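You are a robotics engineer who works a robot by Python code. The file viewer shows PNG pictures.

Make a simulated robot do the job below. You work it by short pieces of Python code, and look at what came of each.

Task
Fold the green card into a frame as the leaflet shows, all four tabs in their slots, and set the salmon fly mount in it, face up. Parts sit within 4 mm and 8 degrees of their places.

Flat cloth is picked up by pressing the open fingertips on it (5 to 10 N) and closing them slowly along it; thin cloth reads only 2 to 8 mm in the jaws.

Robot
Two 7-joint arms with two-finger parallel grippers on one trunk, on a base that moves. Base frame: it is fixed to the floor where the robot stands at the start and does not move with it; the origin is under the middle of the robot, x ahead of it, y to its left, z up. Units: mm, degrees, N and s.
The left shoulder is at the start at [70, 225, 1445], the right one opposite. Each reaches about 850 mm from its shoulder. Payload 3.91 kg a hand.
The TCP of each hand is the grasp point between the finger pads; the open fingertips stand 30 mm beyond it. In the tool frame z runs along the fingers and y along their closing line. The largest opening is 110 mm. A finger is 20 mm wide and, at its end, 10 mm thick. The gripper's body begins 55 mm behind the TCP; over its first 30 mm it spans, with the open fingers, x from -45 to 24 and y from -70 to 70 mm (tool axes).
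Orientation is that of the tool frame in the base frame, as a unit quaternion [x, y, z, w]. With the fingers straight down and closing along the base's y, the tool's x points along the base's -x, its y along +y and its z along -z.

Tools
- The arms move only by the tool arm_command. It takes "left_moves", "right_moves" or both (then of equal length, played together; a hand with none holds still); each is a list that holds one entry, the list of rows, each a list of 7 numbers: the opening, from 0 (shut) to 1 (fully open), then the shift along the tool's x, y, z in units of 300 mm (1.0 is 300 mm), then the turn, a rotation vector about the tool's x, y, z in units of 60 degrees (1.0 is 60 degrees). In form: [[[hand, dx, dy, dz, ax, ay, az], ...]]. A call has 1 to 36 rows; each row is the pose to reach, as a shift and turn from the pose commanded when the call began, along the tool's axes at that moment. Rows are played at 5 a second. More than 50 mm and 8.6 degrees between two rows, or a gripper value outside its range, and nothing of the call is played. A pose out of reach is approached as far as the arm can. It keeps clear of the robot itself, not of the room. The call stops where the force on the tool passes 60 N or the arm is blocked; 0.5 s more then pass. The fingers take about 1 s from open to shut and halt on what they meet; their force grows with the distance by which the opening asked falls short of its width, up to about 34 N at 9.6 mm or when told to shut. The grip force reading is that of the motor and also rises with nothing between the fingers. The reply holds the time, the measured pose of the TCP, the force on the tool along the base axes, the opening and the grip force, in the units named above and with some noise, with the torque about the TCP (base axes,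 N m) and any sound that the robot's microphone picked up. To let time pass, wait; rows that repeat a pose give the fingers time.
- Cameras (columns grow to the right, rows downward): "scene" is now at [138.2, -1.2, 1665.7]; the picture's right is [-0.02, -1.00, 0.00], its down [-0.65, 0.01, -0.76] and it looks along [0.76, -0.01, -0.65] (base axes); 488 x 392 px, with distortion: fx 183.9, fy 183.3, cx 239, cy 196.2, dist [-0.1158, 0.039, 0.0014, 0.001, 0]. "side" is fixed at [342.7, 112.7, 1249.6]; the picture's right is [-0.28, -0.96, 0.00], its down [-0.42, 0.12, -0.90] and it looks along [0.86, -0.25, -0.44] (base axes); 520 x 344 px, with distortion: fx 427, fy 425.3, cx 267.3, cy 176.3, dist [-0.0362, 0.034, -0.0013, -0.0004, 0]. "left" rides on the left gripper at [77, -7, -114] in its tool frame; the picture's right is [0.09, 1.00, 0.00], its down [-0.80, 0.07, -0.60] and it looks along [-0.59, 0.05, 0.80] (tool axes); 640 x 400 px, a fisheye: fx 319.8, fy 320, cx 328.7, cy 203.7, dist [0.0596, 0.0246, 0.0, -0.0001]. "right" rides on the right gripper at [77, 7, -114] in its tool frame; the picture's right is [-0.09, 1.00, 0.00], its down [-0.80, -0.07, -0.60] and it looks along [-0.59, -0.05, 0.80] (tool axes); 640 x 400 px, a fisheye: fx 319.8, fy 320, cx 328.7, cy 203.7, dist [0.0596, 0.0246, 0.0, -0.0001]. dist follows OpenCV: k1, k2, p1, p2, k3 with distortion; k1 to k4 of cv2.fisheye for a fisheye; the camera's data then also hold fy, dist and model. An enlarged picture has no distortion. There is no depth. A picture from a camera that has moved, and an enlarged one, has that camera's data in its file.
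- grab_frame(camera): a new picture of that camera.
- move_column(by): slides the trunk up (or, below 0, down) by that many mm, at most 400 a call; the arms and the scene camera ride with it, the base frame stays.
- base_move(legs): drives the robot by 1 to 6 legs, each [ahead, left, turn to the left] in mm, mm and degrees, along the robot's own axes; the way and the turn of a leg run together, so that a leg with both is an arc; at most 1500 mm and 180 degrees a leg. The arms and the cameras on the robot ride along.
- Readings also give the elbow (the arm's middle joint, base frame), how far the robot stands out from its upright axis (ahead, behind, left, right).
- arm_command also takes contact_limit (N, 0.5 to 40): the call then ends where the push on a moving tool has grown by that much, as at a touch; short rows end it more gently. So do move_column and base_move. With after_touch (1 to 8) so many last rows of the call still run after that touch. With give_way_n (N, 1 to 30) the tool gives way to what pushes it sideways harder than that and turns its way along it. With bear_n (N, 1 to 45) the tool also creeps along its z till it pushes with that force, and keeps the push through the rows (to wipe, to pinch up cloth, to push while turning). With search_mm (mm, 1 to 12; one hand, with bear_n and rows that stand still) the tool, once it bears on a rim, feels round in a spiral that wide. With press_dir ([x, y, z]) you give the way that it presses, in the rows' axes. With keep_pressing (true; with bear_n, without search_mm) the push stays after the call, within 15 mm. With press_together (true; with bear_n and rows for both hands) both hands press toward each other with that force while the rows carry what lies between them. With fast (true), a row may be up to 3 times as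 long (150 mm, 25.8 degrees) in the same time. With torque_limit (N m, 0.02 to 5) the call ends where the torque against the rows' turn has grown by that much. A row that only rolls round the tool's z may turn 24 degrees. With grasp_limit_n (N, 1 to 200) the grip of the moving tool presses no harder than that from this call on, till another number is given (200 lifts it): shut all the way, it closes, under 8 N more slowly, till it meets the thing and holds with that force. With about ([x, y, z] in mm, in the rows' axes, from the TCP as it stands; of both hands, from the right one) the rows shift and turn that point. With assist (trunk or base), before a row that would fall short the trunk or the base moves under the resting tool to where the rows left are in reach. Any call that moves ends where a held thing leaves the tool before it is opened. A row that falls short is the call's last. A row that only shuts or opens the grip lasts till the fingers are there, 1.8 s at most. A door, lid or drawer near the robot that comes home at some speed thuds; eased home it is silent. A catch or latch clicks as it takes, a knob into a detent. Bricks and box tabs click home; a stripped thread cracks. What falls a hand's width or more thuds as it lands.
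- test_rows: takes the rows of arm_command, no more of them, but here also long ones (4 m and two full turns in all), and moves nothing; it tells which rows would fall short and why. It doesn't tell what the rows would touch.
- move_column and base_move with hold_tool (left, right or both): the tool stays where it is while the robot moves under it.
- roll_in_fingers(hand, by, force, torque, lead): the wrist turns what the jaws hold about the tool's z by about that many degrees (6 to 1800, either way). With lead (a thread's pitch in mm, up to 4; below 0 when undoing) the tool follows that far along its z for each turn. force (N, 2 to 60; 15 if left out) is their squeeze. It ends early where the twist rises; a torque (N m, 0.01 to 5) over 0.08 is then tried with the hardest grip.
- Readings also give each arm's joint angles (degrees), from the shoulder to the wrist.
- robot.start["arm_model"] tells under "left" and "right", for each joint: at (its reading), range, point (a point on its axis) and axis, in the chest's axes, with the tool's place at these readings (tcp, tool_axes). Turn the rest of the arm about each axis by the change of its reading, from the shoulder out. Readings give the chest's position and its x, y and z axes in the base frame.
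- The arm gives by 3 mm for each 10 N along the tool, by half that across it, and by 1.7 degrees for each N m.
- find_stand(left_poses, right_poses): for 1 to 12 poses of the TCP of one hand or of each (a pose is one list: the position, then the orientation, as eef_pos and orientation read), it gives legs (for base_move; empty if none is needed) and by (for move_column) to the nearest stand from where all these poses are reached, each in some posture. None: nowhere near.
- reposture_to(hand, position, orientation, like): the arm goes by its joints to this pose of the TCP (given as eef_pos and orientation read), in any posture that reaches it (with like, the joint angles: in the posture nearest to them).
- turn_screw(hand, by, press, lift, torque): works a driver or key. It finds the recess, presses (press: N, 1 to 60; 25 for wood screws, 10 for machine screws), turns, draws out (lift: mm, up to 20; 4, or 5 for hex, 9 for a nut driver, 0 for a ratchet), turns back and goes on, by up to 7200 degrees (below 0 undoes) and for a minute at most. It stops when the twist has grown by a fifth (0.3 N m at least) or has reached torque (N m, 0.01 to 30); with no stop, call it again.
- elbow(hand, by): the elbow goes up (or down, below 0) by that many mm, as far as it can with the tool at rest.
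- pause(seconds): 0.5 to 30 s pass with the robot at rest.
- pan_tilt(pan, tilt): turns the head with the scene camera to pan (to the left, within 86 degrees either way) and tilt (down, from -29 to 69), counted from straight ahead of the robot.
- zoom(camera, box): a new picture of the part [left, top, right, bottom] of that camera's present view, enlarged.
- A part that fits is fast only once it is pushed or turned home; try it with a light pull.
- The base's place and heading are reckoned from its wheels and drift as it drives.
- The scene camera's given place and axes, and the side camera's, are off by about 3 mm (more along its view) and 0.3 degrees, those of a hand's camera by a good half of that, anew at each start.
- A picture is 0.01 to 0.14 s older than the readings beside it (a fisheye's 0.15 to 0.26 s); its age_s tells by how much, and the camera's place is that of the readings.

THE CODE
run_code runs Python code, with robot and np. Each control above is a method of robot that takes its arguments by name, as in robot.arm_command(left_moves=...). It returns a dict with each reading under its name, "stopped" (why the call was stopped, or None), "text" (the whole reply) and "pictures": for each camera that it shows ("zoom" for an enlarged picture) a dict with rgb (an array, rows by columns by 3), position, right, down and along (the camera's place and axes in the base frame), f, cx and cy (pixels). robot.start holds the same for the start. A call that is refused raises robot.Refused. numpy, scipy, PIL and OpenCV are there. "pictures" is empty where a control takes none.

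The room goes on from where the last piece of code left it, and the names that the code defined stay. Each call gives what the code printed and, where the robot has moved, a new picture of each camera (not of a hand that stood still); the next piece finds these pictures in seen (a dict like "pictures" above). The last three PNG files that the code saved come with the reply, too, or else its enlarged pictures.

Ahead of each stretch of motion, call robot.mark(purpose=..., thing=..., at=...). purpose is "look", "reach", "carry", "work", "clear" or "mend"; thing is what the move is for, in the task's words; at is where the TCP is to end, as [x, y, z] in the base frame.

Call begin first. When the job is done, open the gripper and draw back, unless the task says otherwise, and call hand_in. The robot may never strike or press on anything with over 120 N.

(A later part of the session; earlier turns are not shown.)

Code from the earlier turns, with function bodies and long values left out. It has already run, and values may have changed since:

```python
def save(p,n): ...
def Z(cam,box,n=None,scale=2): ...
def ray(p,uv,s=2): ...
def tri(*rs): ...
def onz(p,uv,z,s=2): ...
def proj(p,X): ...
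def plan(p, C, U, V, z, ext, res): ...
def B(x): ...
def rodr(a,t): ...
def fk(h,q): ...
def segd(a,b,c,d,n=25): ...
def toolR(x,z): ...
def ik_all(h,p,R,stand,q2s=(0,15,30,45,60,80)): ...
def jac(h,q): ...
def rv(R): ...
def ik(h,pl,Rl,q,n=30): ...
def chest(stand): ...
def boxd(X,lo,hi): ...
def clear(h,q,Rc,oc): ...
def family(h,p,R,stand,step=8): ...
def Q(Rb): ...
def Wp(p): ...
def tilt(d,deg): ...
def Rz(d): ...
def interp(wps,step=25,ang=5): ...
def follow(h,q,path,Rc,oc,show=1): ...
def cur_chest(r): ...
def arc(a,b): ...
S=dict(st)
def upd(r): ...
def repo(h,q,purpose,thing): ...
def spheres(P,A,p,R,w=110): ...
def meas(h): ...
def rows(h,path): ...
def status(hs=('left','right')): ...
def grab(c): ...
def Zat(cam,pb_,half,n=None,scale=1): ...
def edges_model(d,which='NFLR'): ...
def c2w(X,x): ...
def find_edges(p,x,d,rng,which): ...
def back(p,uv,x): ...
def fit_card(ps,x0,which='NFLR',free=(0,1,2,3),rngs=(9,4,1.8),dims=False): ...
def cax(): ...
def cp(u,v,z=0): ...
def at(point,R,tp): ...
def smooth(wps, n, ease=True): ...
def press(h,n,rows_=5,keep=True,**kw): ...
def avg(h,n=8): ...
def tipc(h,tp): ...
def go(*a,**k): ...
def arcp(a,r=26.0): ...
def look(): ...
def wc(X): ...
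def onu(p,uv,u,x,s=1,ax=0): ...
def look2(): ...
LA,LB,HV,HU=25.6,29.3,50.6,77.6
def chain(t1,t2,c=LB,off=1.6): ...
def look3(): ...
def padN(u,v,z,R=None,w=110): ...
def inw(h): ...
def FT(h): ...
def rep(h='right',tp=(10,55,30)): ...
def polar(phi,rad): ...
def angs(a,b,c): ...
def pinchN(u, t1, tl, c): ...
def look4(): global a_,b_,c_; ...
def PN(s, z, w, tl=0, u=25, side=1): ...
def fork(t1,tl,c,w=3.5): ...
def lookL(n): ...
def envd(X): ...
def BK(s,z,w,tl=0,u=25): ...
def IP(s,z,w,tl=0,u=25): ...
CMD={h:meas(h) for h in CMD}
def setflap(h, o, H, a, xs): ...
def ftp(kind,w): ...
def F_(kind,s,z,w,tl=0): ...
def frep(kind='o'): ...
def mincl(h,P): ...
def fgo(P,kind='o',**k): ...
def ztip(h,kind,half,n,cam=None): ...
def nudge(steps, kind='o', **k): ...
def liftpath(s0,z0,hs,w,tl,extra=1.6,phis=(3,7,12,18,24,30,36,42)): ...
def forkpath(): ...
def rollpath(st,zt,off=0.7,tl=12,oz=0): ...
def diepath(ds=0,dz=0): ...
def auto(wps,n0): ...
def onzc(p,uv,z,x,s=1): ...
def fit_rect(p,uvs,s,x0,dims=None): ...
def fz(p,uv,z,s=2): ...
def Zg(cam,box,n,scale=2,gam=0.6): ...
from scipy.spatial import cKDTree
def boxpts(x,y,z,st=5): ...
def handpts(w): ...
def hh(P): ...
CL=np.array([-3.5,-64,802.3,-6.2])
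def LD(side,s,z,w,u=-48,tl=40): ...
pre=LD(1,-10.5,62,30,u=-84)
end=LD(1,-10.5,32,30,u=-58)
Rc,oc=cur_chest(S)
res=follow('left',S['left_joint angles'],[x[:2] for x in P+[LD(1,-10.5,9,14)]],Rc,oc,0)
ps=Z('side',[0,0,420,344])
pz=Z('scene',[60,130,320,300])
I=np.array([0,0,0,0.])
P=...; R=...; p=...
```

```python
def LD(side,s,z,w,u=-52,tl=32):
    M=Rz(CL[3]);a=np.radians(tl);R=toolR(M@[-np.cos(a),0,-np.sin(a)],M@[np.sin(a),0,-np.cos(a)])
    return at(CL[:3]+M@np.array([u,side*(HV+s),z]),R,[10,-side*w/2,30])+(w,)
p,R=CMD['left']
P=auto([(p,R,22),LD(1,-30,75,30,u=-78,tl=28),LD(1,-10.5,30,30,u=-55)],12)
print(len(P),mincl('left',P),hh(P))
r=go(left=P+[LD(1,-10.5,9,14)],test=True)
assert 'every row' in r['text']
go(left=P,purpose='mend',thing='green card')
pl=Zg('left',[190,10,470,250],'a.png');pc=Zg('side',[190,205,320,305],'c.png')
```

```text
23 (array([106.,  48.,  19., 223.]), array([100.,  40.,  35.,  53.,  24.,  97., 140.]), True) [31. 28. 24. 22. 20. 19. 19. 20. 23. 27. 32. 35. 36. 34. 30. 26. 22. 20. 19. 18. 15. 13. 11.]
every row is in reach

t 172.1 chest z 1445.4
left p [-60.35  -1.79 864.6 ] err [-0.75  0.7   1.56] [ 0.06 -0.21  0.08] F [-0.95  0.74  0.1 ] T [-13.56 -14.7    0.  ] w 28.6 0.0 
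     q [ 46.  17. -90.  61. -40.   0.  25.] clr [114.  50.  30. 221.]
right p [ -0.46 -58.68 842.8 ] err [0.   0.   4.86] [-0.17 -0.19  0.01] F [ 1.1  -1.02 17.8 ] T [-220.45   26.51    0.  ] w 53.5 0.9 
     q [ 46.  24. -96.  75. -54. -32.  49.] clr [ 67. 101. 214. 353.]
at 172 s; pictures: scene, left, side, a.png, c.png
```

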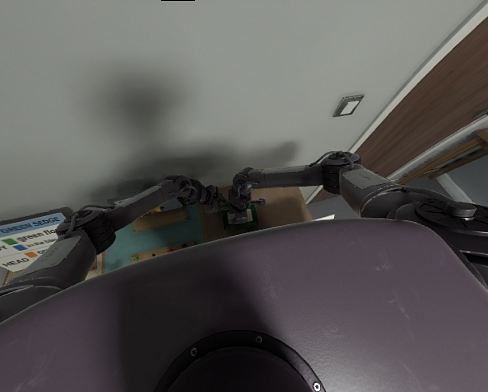

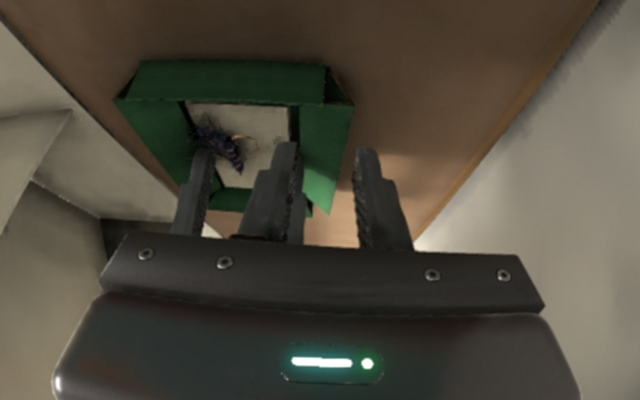

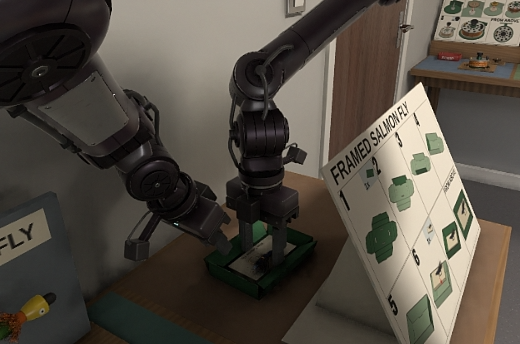

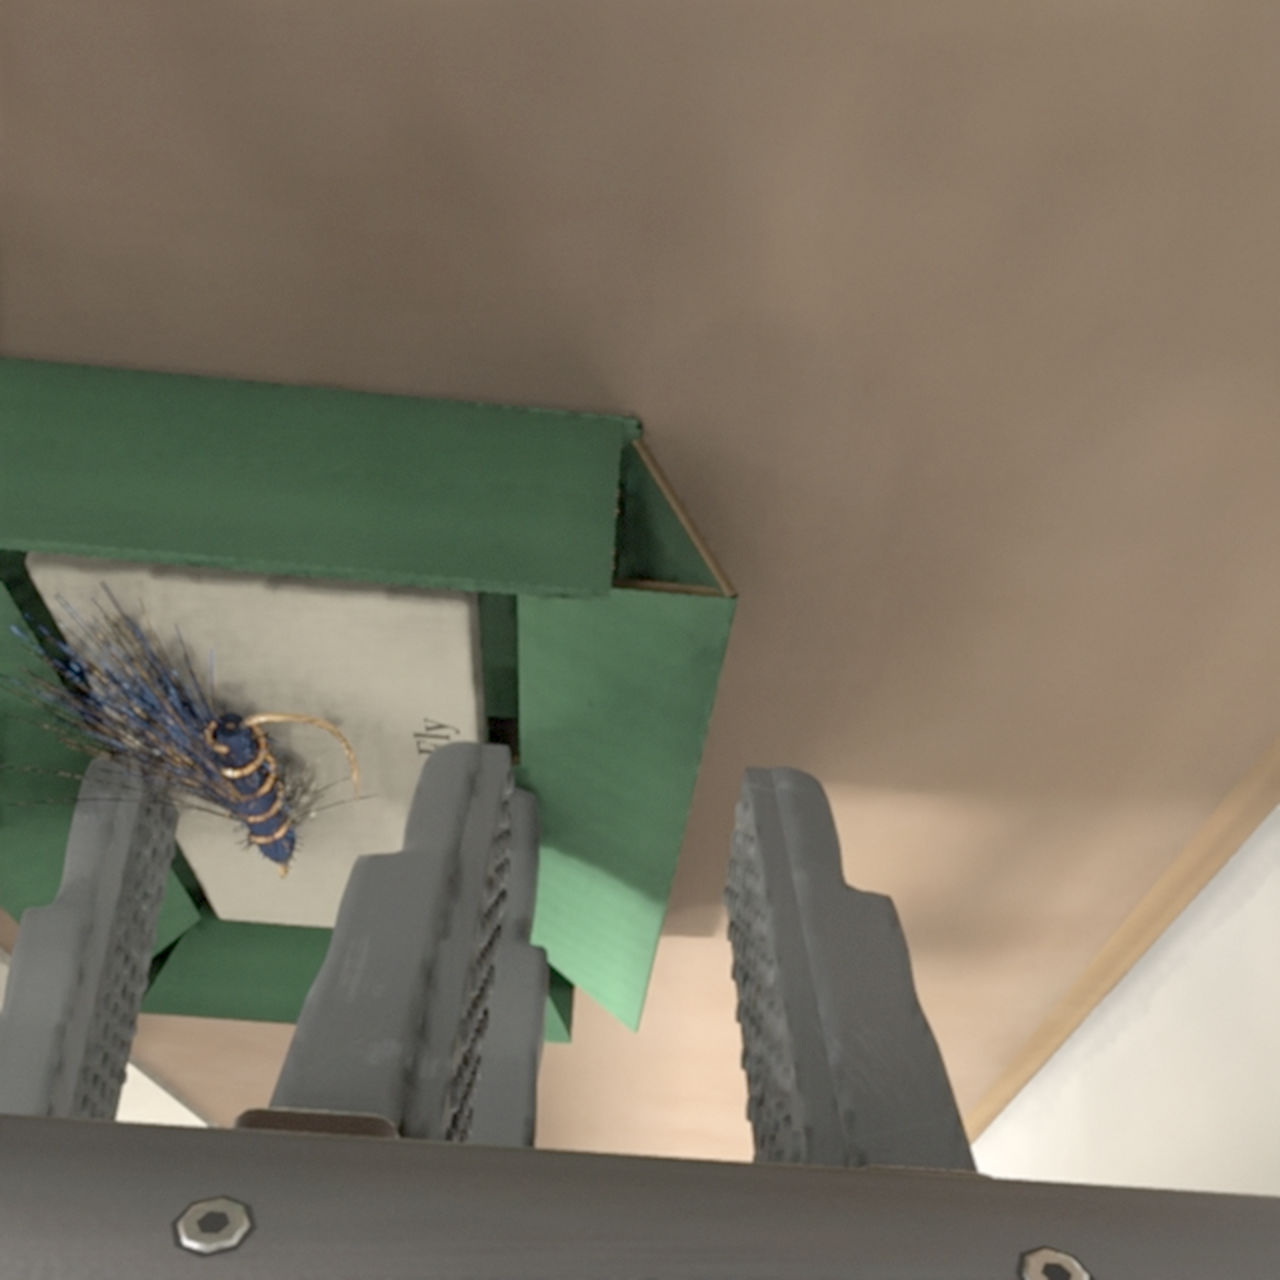

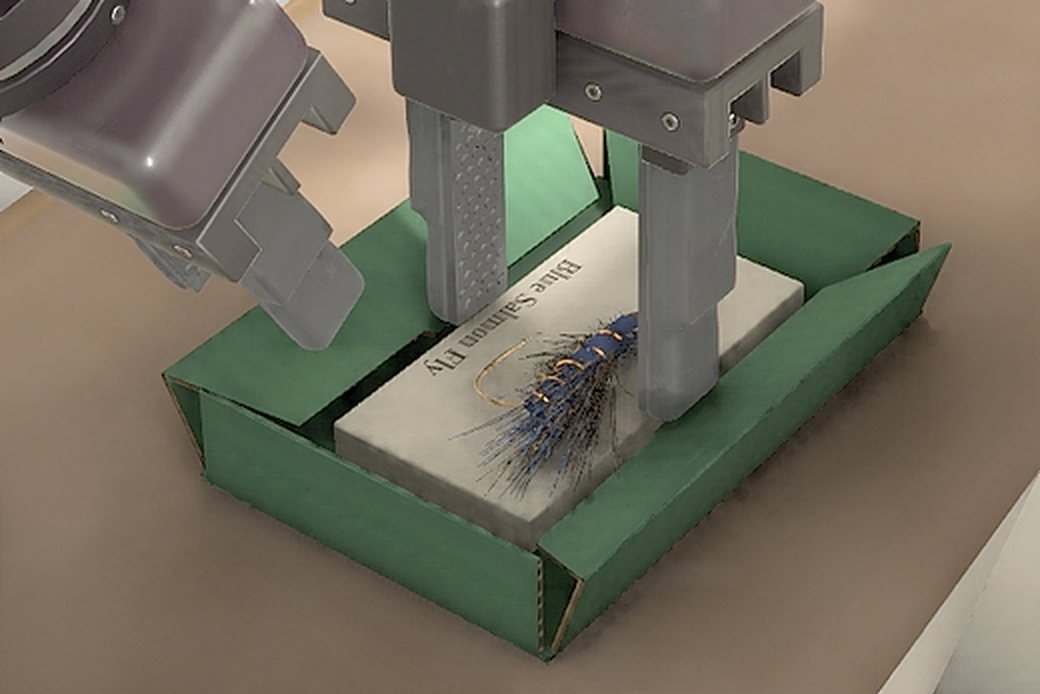

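```python
w=S['left_opening'];p,R=meas('left');M=Rz(CL[3])
def ltip(side):
    w=S['left_opening'];p,R=meas('left');t=Rz(CL[3]).T@(p+R@np.array([10,-side*w/2,30])-CL[:3]);F=FT('left')[0]
    print('t',S['time'],'inner pad u %.1f s %.1f z %.1f w %.1f outer s %.1f'%(t[0],side*t[1]-HV,t[2],w,side*t[1]-HV+w),'F',F,'grip',S.get('left_grip_force'),'| right F',FT('right')[0],meas('right')[0]);return t
t=ltip(1)
for nm,uv,z in [('hinge',(636,432),0),('floor corner',(640,420),-2),('top',(733,597),23.5),('top far end',(638,1030),23.5),('short top',(610,588),26),('inner pad',(508,746),t[2]+1),('outer pad',(748,770),t[2]+1),('mount edge',(478,600),9),('mount edge',(487,740),9),('mount near edge',(28,565),9),('mount corner',(218,917),9)]:
    print(nm,onzc(pl,uv,z,CL,2))
print(onu(pl,(508,746),t[0],CL,2),onu(pl,(748,770),t[0],CL,2))
print([k for k in S if k.startswith('left')])
```

```text
t 172.1 inner pad u -55.7 s -9.1 z 31.6 w 28.6 outer s 19.5 F [-1.02  0.63  0.1 ] grip None | right F [ 1.21 -0.89 17.8 ] [ -0.46 -58.68 842.8 ]
hinge [-75.57  51.82   0.  ]
floor corner [-75.52  52.22  -2.  ]
top [-76.05  63.95  23.5 ]
top far end [73.17 65.12 23.5 ]
short top [-78.78  49.87  26.  ]
inner pad [-55.27  38.76  32.56]
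outer pad [-54.24  69.37  32.56]
mount edge [-53.11  32.75   9.  ]
mount edge [-18.81  32.85   9.  ]
mount near edge [-52.17 -26.53   9.  ]
mount corner [ 60.18 -27.61   9.  ]
[-55.7   38.79  32.83] [-55.7   69.14  33.47]
['left_eef_pos', 'left_orientation', 'left_ft_force', 'left_ft_torque', 'left_opening', 'left_finger_force', 'left_joint angles', 'left_elbow', "left joints allow a turn about the tool's z of", 'left_mean force', 'left_still pressing with']
at 172 s; pictures: none, as the robot has not moved
```

```python
CL[:3]+=Rz(CL[3])@np.array([1.5,3.6,0])
def LP(side,rows_):
    return [LD(side,s,z,wp)[:2]+(wc,) for s,z,wp,wc in rows_]
P=LP(1,[(-12.8,25,29,30),(-12,19,29,26),(-12,14.5,26,22.5),(-12,13,22.5,19.3),(-12,12.3,19.3,16.2),(-12,11.7,16.2,13),(-12,11,13,13),(-12,10,13,13)])
print(hh(P),mincl('left',P))
go(left=P,purpose='mend',thing='green card',quiet=True);ltip(1)
pl=Zg('left',[190,10,470,250],'a.png');pc=Zg('side',[190,205,320,305],'c.png');pr=Zg('right',[150,0,420,250],'b.png')
```

```text
[6. 6. 6. 7. 6. 7. 7. 6.] (array([103.,  47.,  22., 212.]), array([111.,  37.,  56.,  53.,  44., 113., 148.]), True)
t 173.8 inner pad u -52.7 s -9.4 z 13.3 w 13.8 outer s 4.4 F [-0.68  3.62  1.3 ] grip None | right F [ 2.67 -2.1  18.1 ] [ -0.53 -58.61 842.8 ]
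at 174 s; pictures: scene, left, side, a.png, c.png, b.png
```

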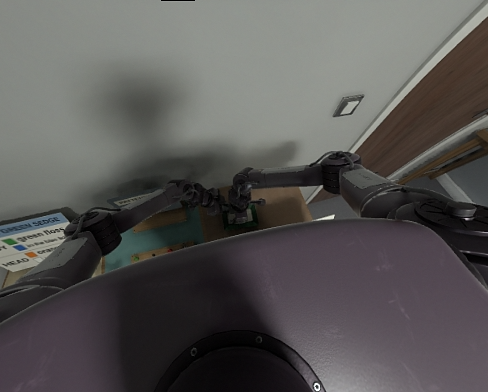

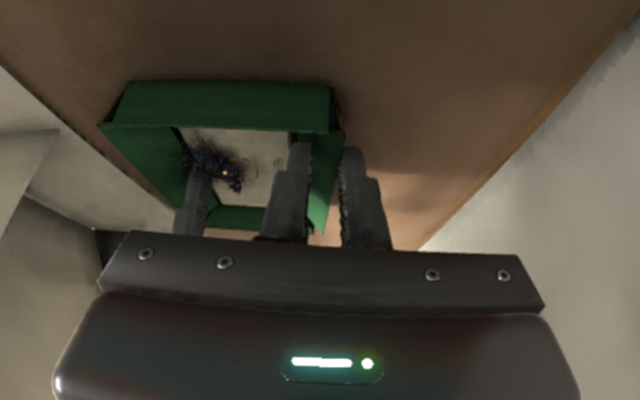

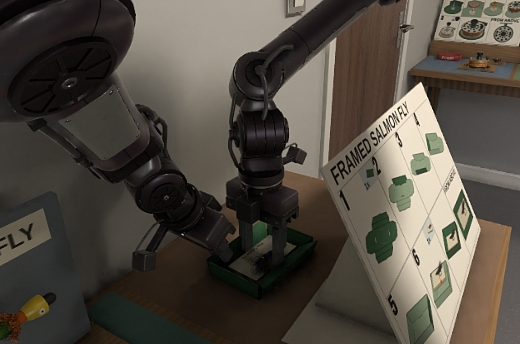

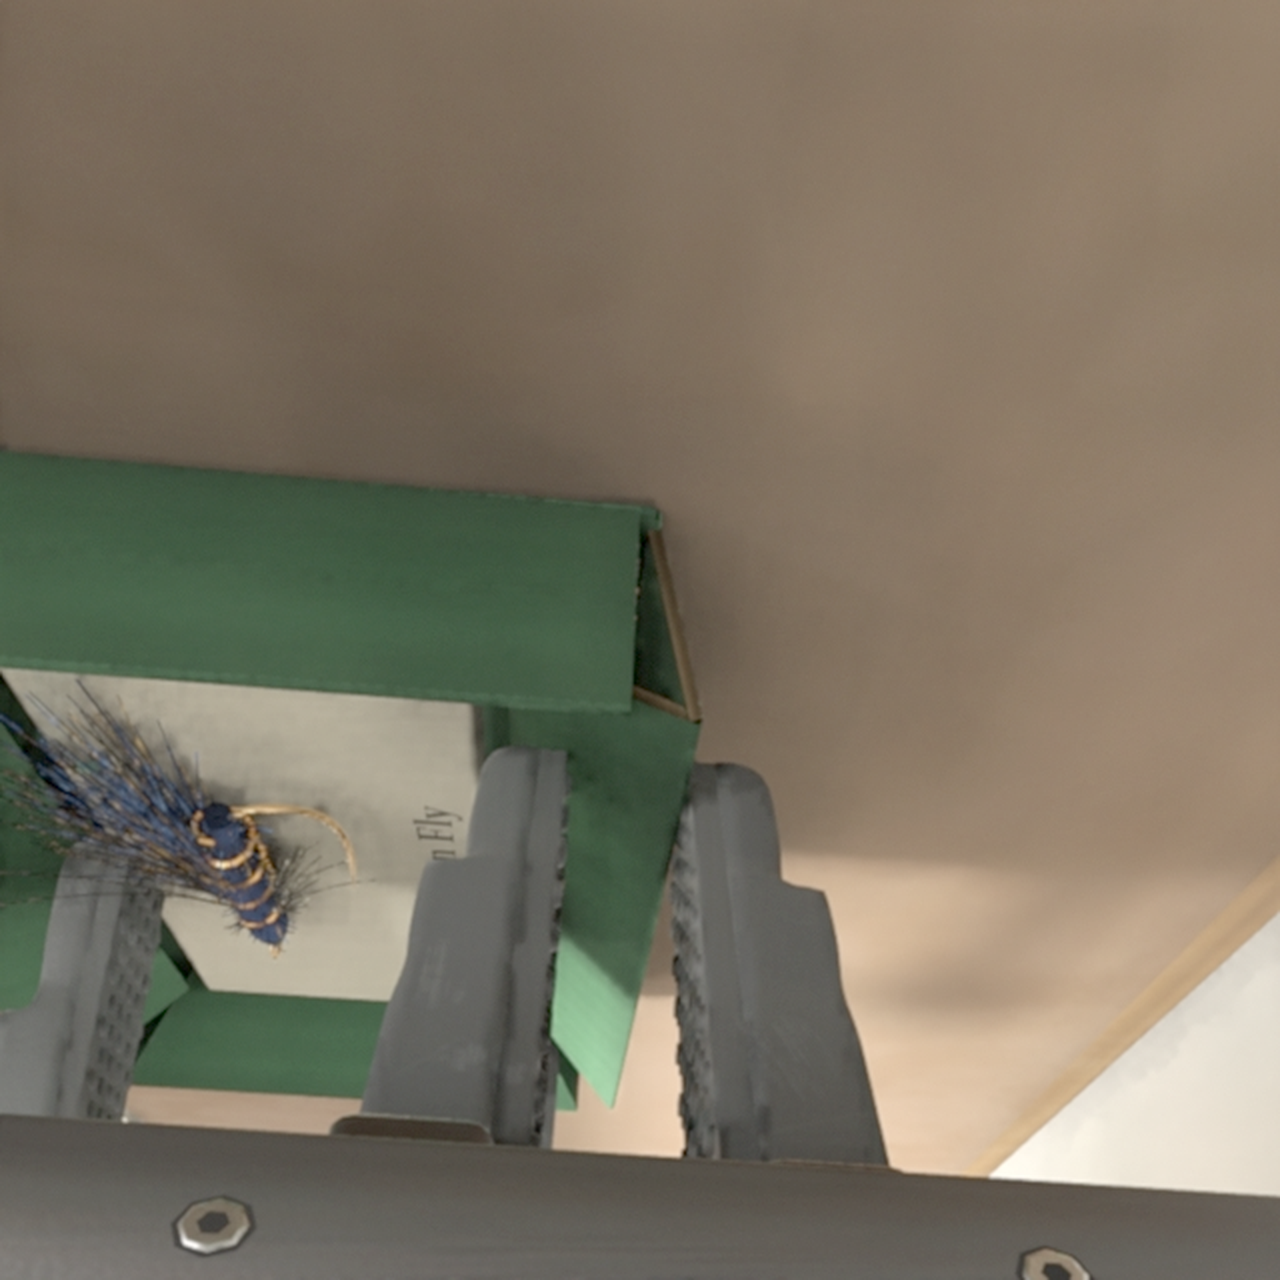

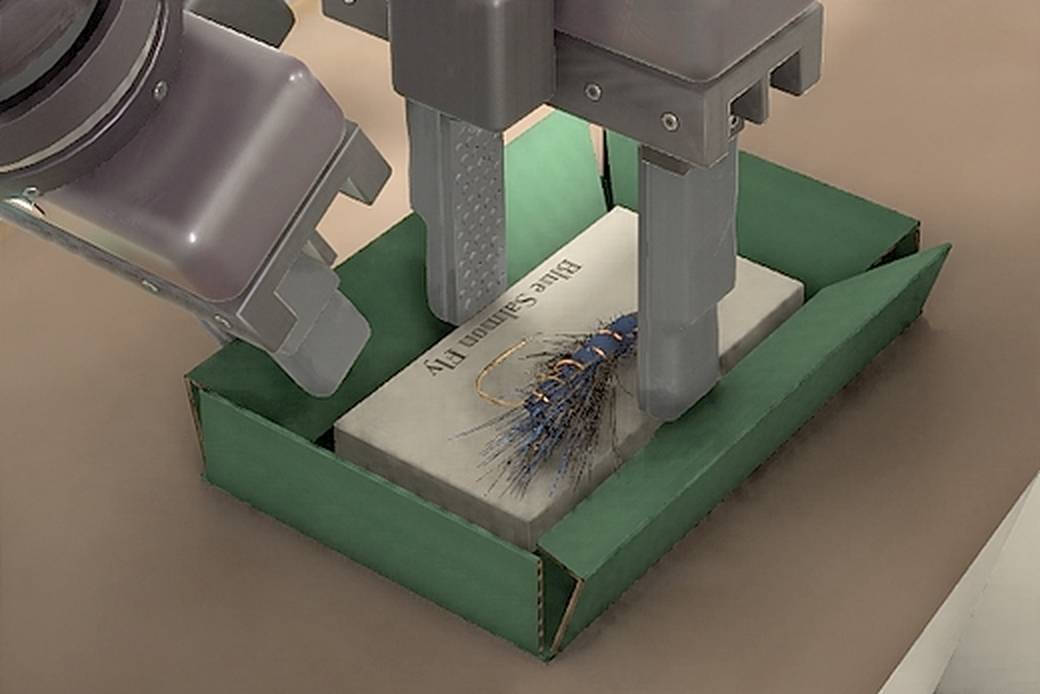

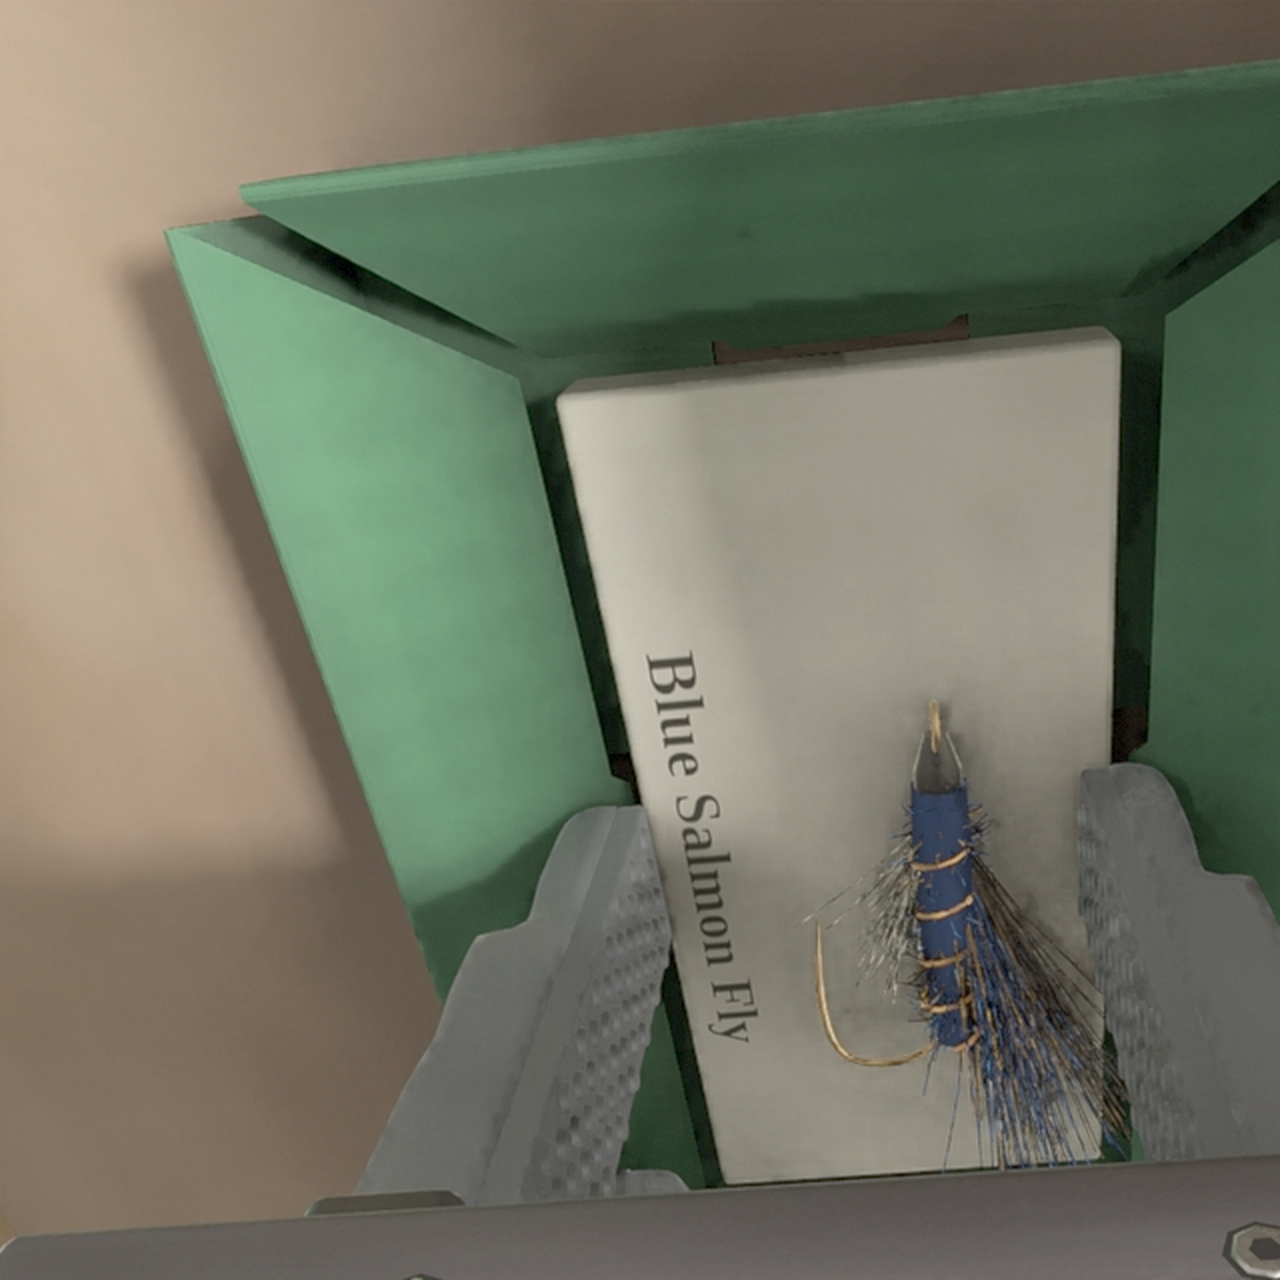

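```python
P=LP(1,[(-13.2,9.3,13,13),(-14.4,8.5,13,13),(-15.4,7.7,13,13)])
go(left=P,purpose='mend',thing='green card',quiet=True);ltip(1)
pl=Zg('left',[190,10,470,250],'a.png');pc=Zg('side',[190,205,320,305],'c.png');pr=Zg('right',[150,0,420,250],'b.png')
```

```text
t 174.8 inner pad u -52.2 s -11.8 z 12.2 w 13.9 outer s 2.1 F [-0.45  4.44  1.3 ] grip None | right F [ 2.93 -1.92 17.9 ] [ -0.47 -58.54 842.8 ]
at 175 s; pictures: scene, side, a.png, c.png, b.png
```

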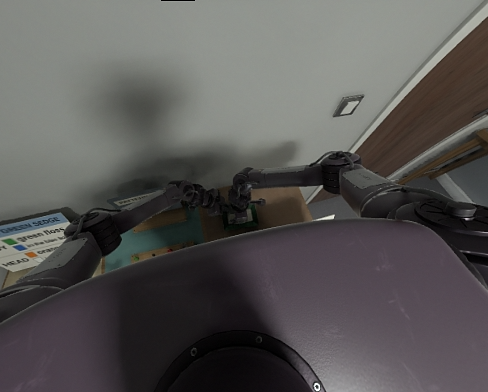

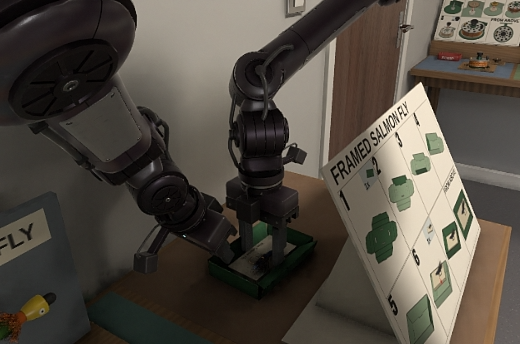

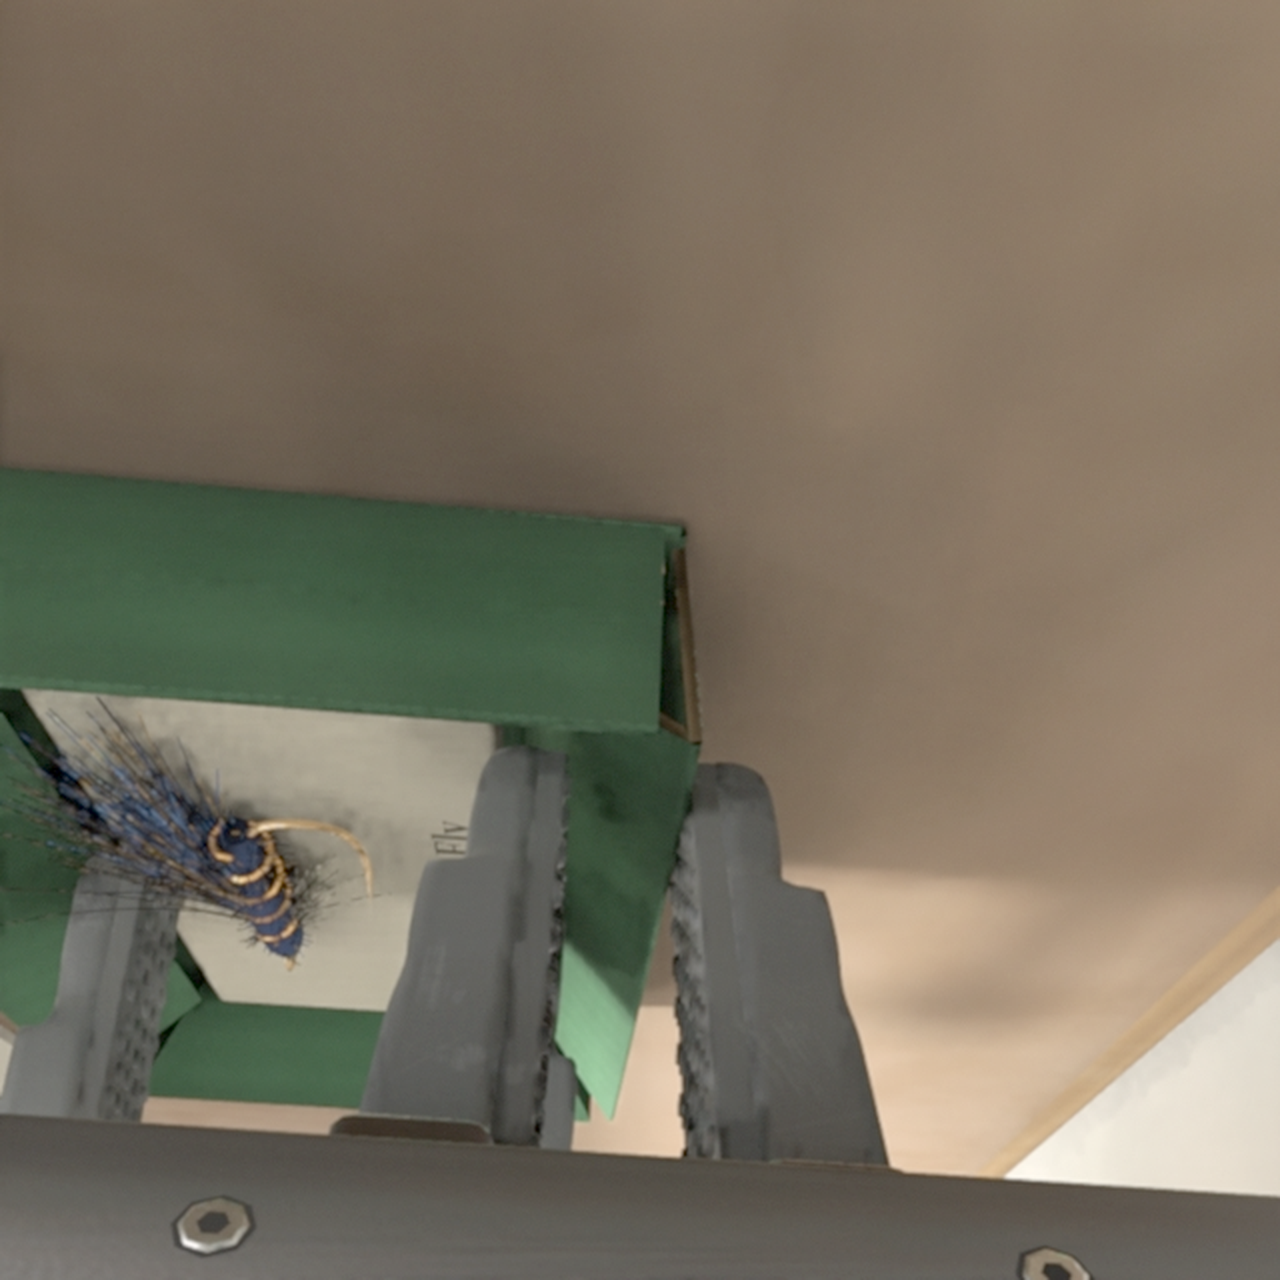

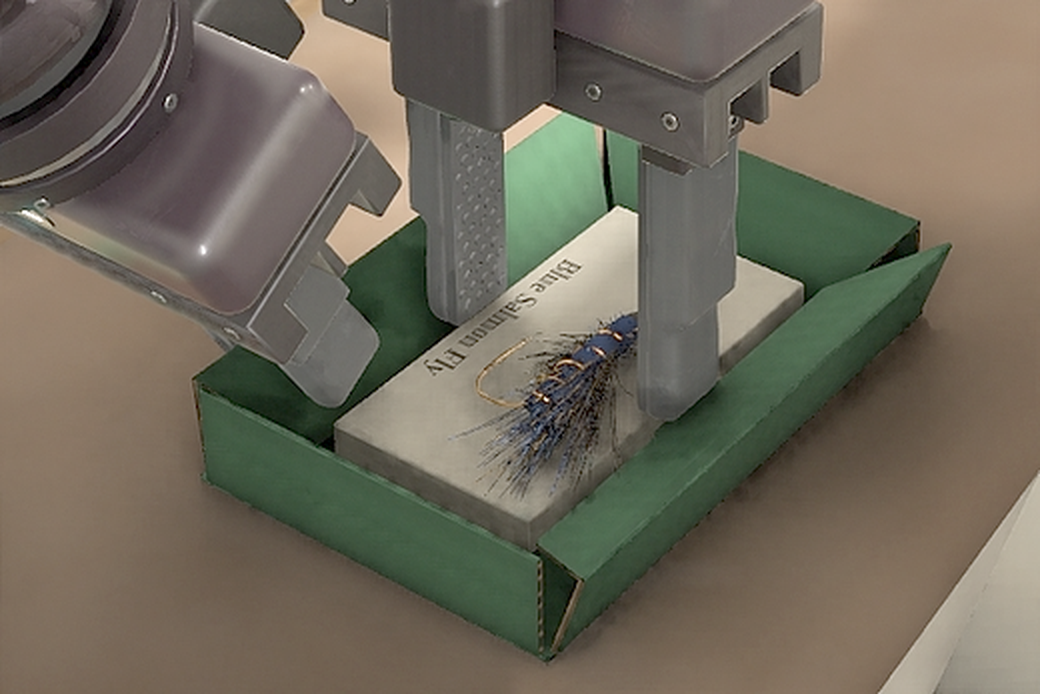

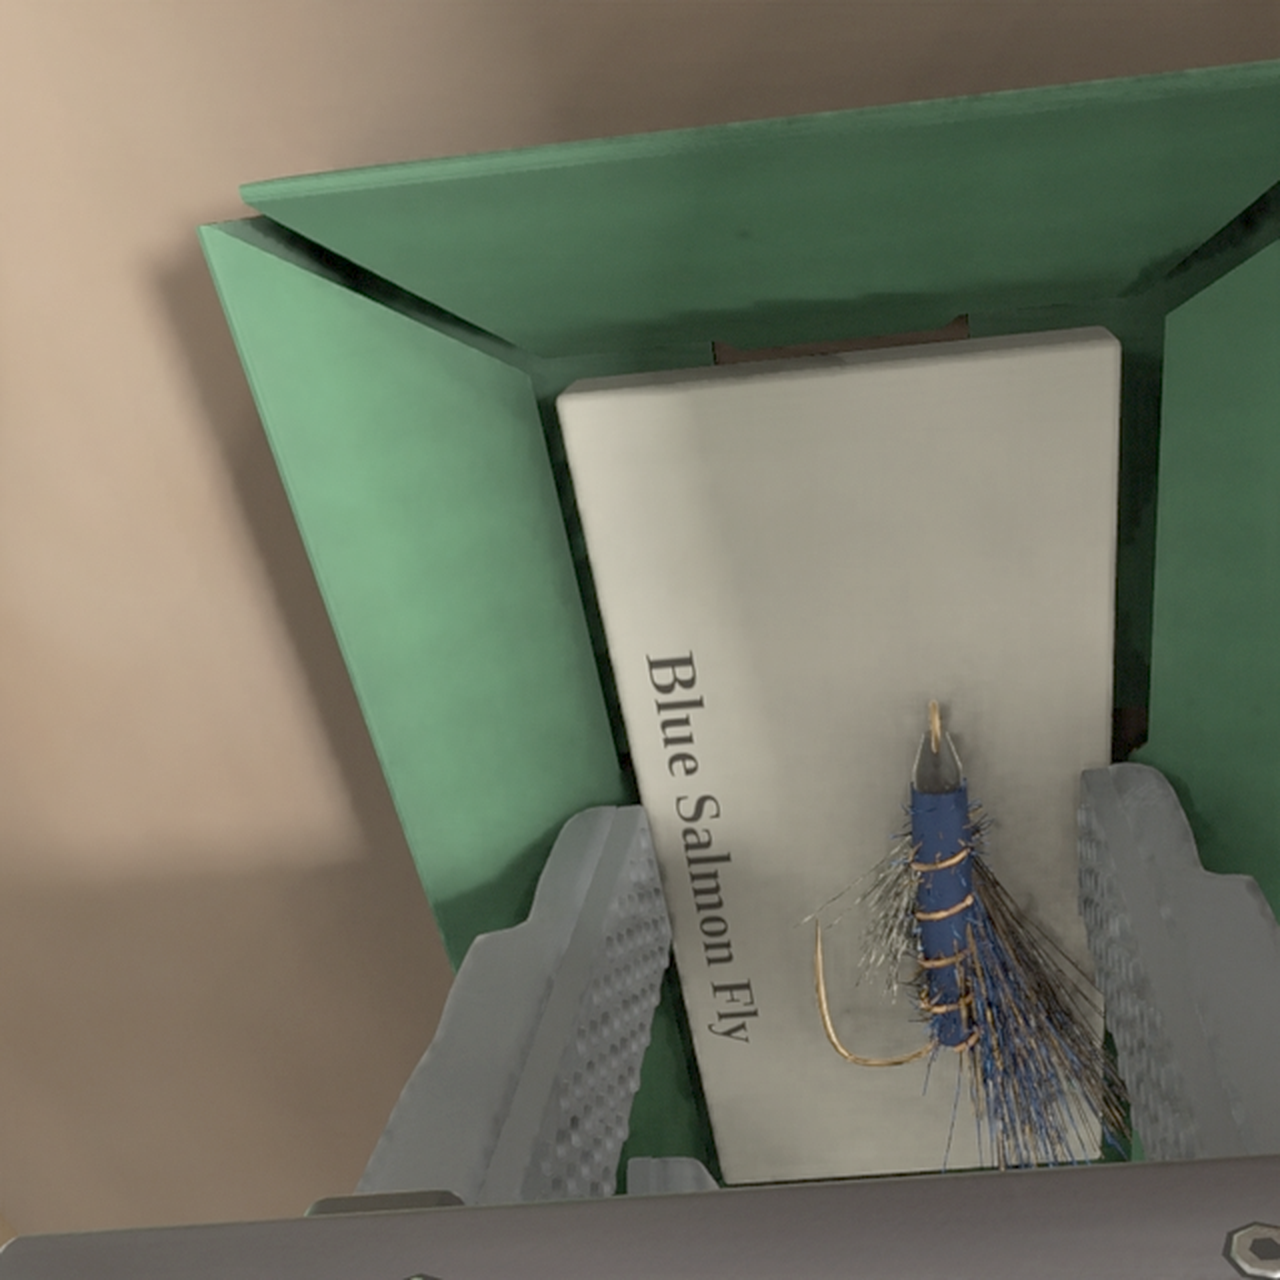

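```python
P=LP(1,[(-15.2,7.0,13,9.8),(-14.9,6.2,13,9.8),(-14.6,5.5,13,9.8)])
go(left=P,purpose='mend',thing='green card',quiet=True);ltip(1);print(S['left_finger_force'])
pl=Zg('left',[190,10,470,250],'a.png');pc=Zg('side',[190,205,320,305],'c.png');pr=Zg('right',[150,0,420,250],'b.png')
```

```text
TEXT ['heard: click']
t 176.1 inner pad u -52.7 s -10.5 z 10.4 w 11.1 outer s 0.6 F [-1.05  1.27  7.3 ] grip None | right F [ 2.89  1.22 17.  ] [ -0.53 -58.61 842.8 ]
4.8
at 176 s; pictures: scene, side, a.png, c.png, b.png
```

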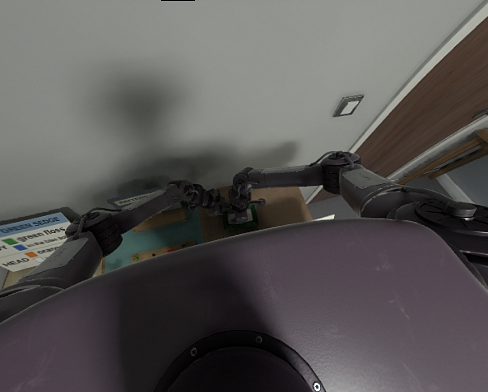

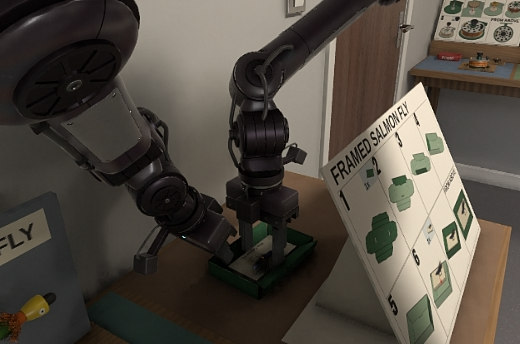

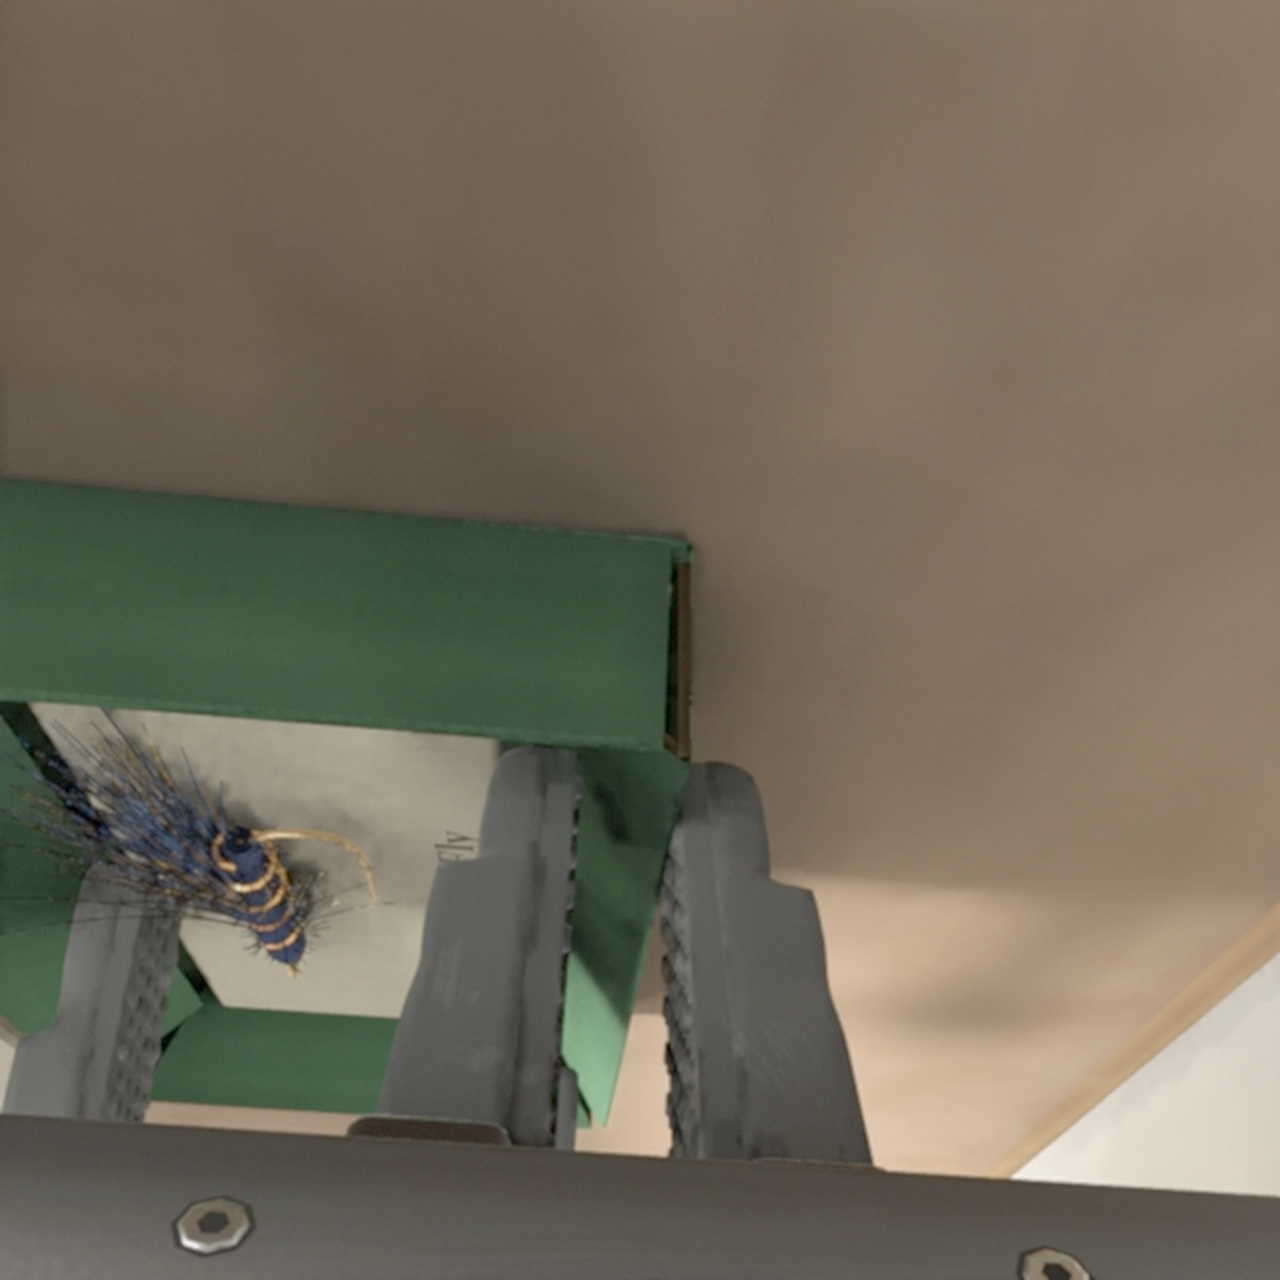

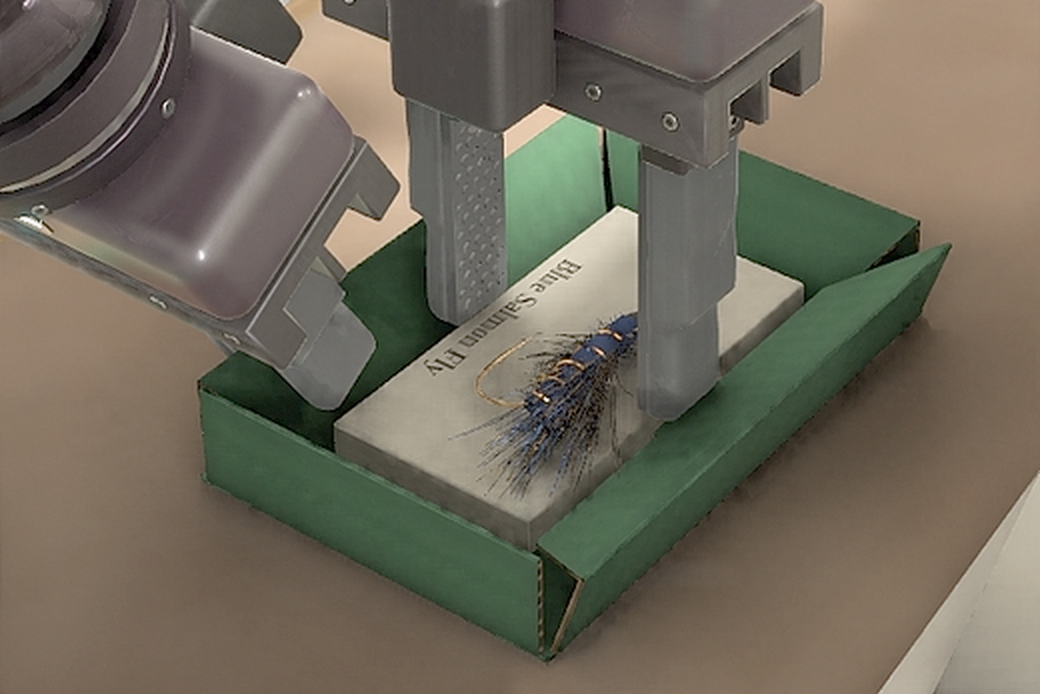

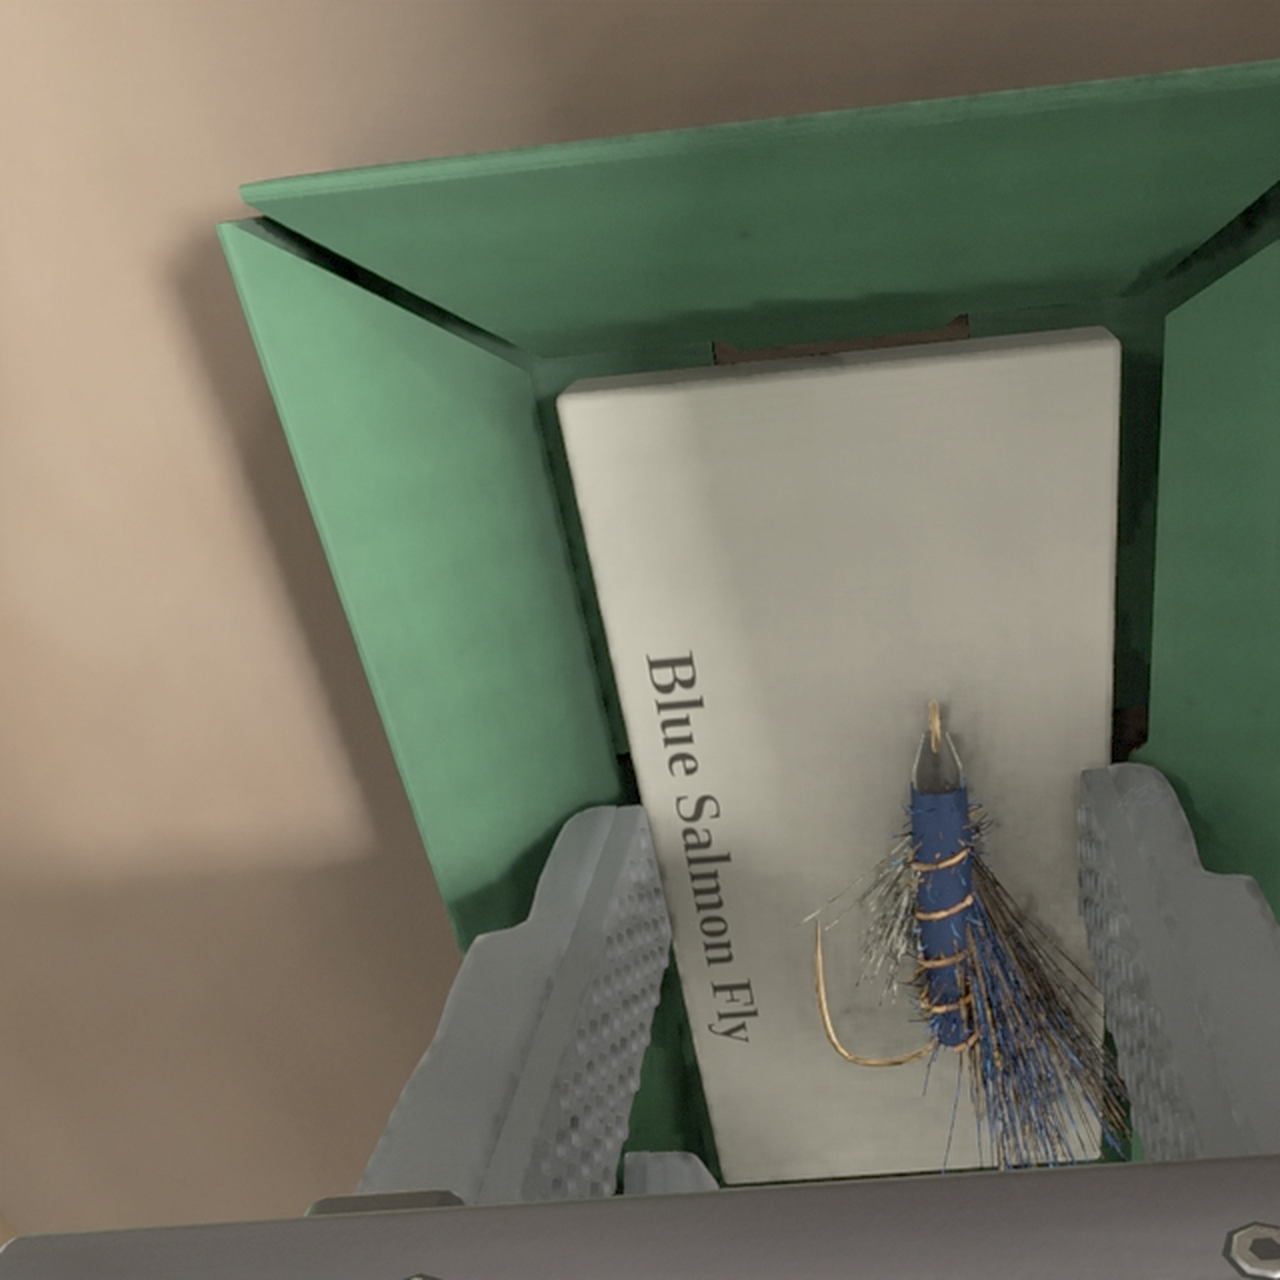

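```python
P0=LP(1,[(-12.6,6.5,11,18),(-11.6,8.5,11,18),(-11.2,11,11,18)])
a=P0[-1]
P=P0+smooth([a,LD(1,-15,34,18,u=-58),LD(1,-45,50,22,u=-68),LD(-1,-20,46,26,u=-64),LD(-1,-12,30,27,u=-56)],11)
print(hh(P),mincl('left',P))
for x in P: print(Rz(CL[3]).T@(x[0]+x[1]@np.array([10,0,30])-CL[:3]),round(x[2],1))
r=go(left=P+[LD(-1,-12,9,11,u=-54)],test=True)
assert 'every row' in r['text']
go(left=P,purpose='mend',thing='green card',quiet=True);t=ltip(-1)
pl=Zg('left',[190,10,470,250],'a.png');pc=Zg('side',[190,205,320,305],'c.png');pr=Zg('right',[170,0,490,250],'b.png')
```

```text
[ 7.  6.  7.  8. 10. 14. 20. 22. 21. 20. 19. 18. 14. 10.] (array([ 20.,  55.,  21., 167.]), array([104.,  37.,  55.,  53.,  43., 103., 144.]), True)
[-52.   43.5   6.5] 18
[-52.   44.5   8.5] 18
[-52.   44.9  11. ] 18
[-53.4   44.96  18.37] 18.0
[-55.94  44.81  28.46] 18.0
[-59.96  43.03  37.79] 18.2
[-65.66  30.15  46.67] 20.2
[-67.94  13.8   49.99] 22.3
[-67.17  -3.61  49.62] 23.5
[-65.94 -21.78  48.69] 24.6
[-64.7  -36.5   47.25] 25.5
[-63.5  -45.43  44.98] 26.2
[-59.34 -49.97  36.71] 26.7
[-56.  -52.1  30. ] 27.0
every row is in reach

t 179.7 inner pad u -55.7 s -12.1 z 31.1 w 25.8 outer s 13.7 F [-0.74  0.18 -0.2 ] grip None | right F [ 1.77 -1.81 17.3 ] [ -0.53 -58.61 842.8 ]
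at 180 s; pictures: scene, left, side, a.png, c.png, b.png
```

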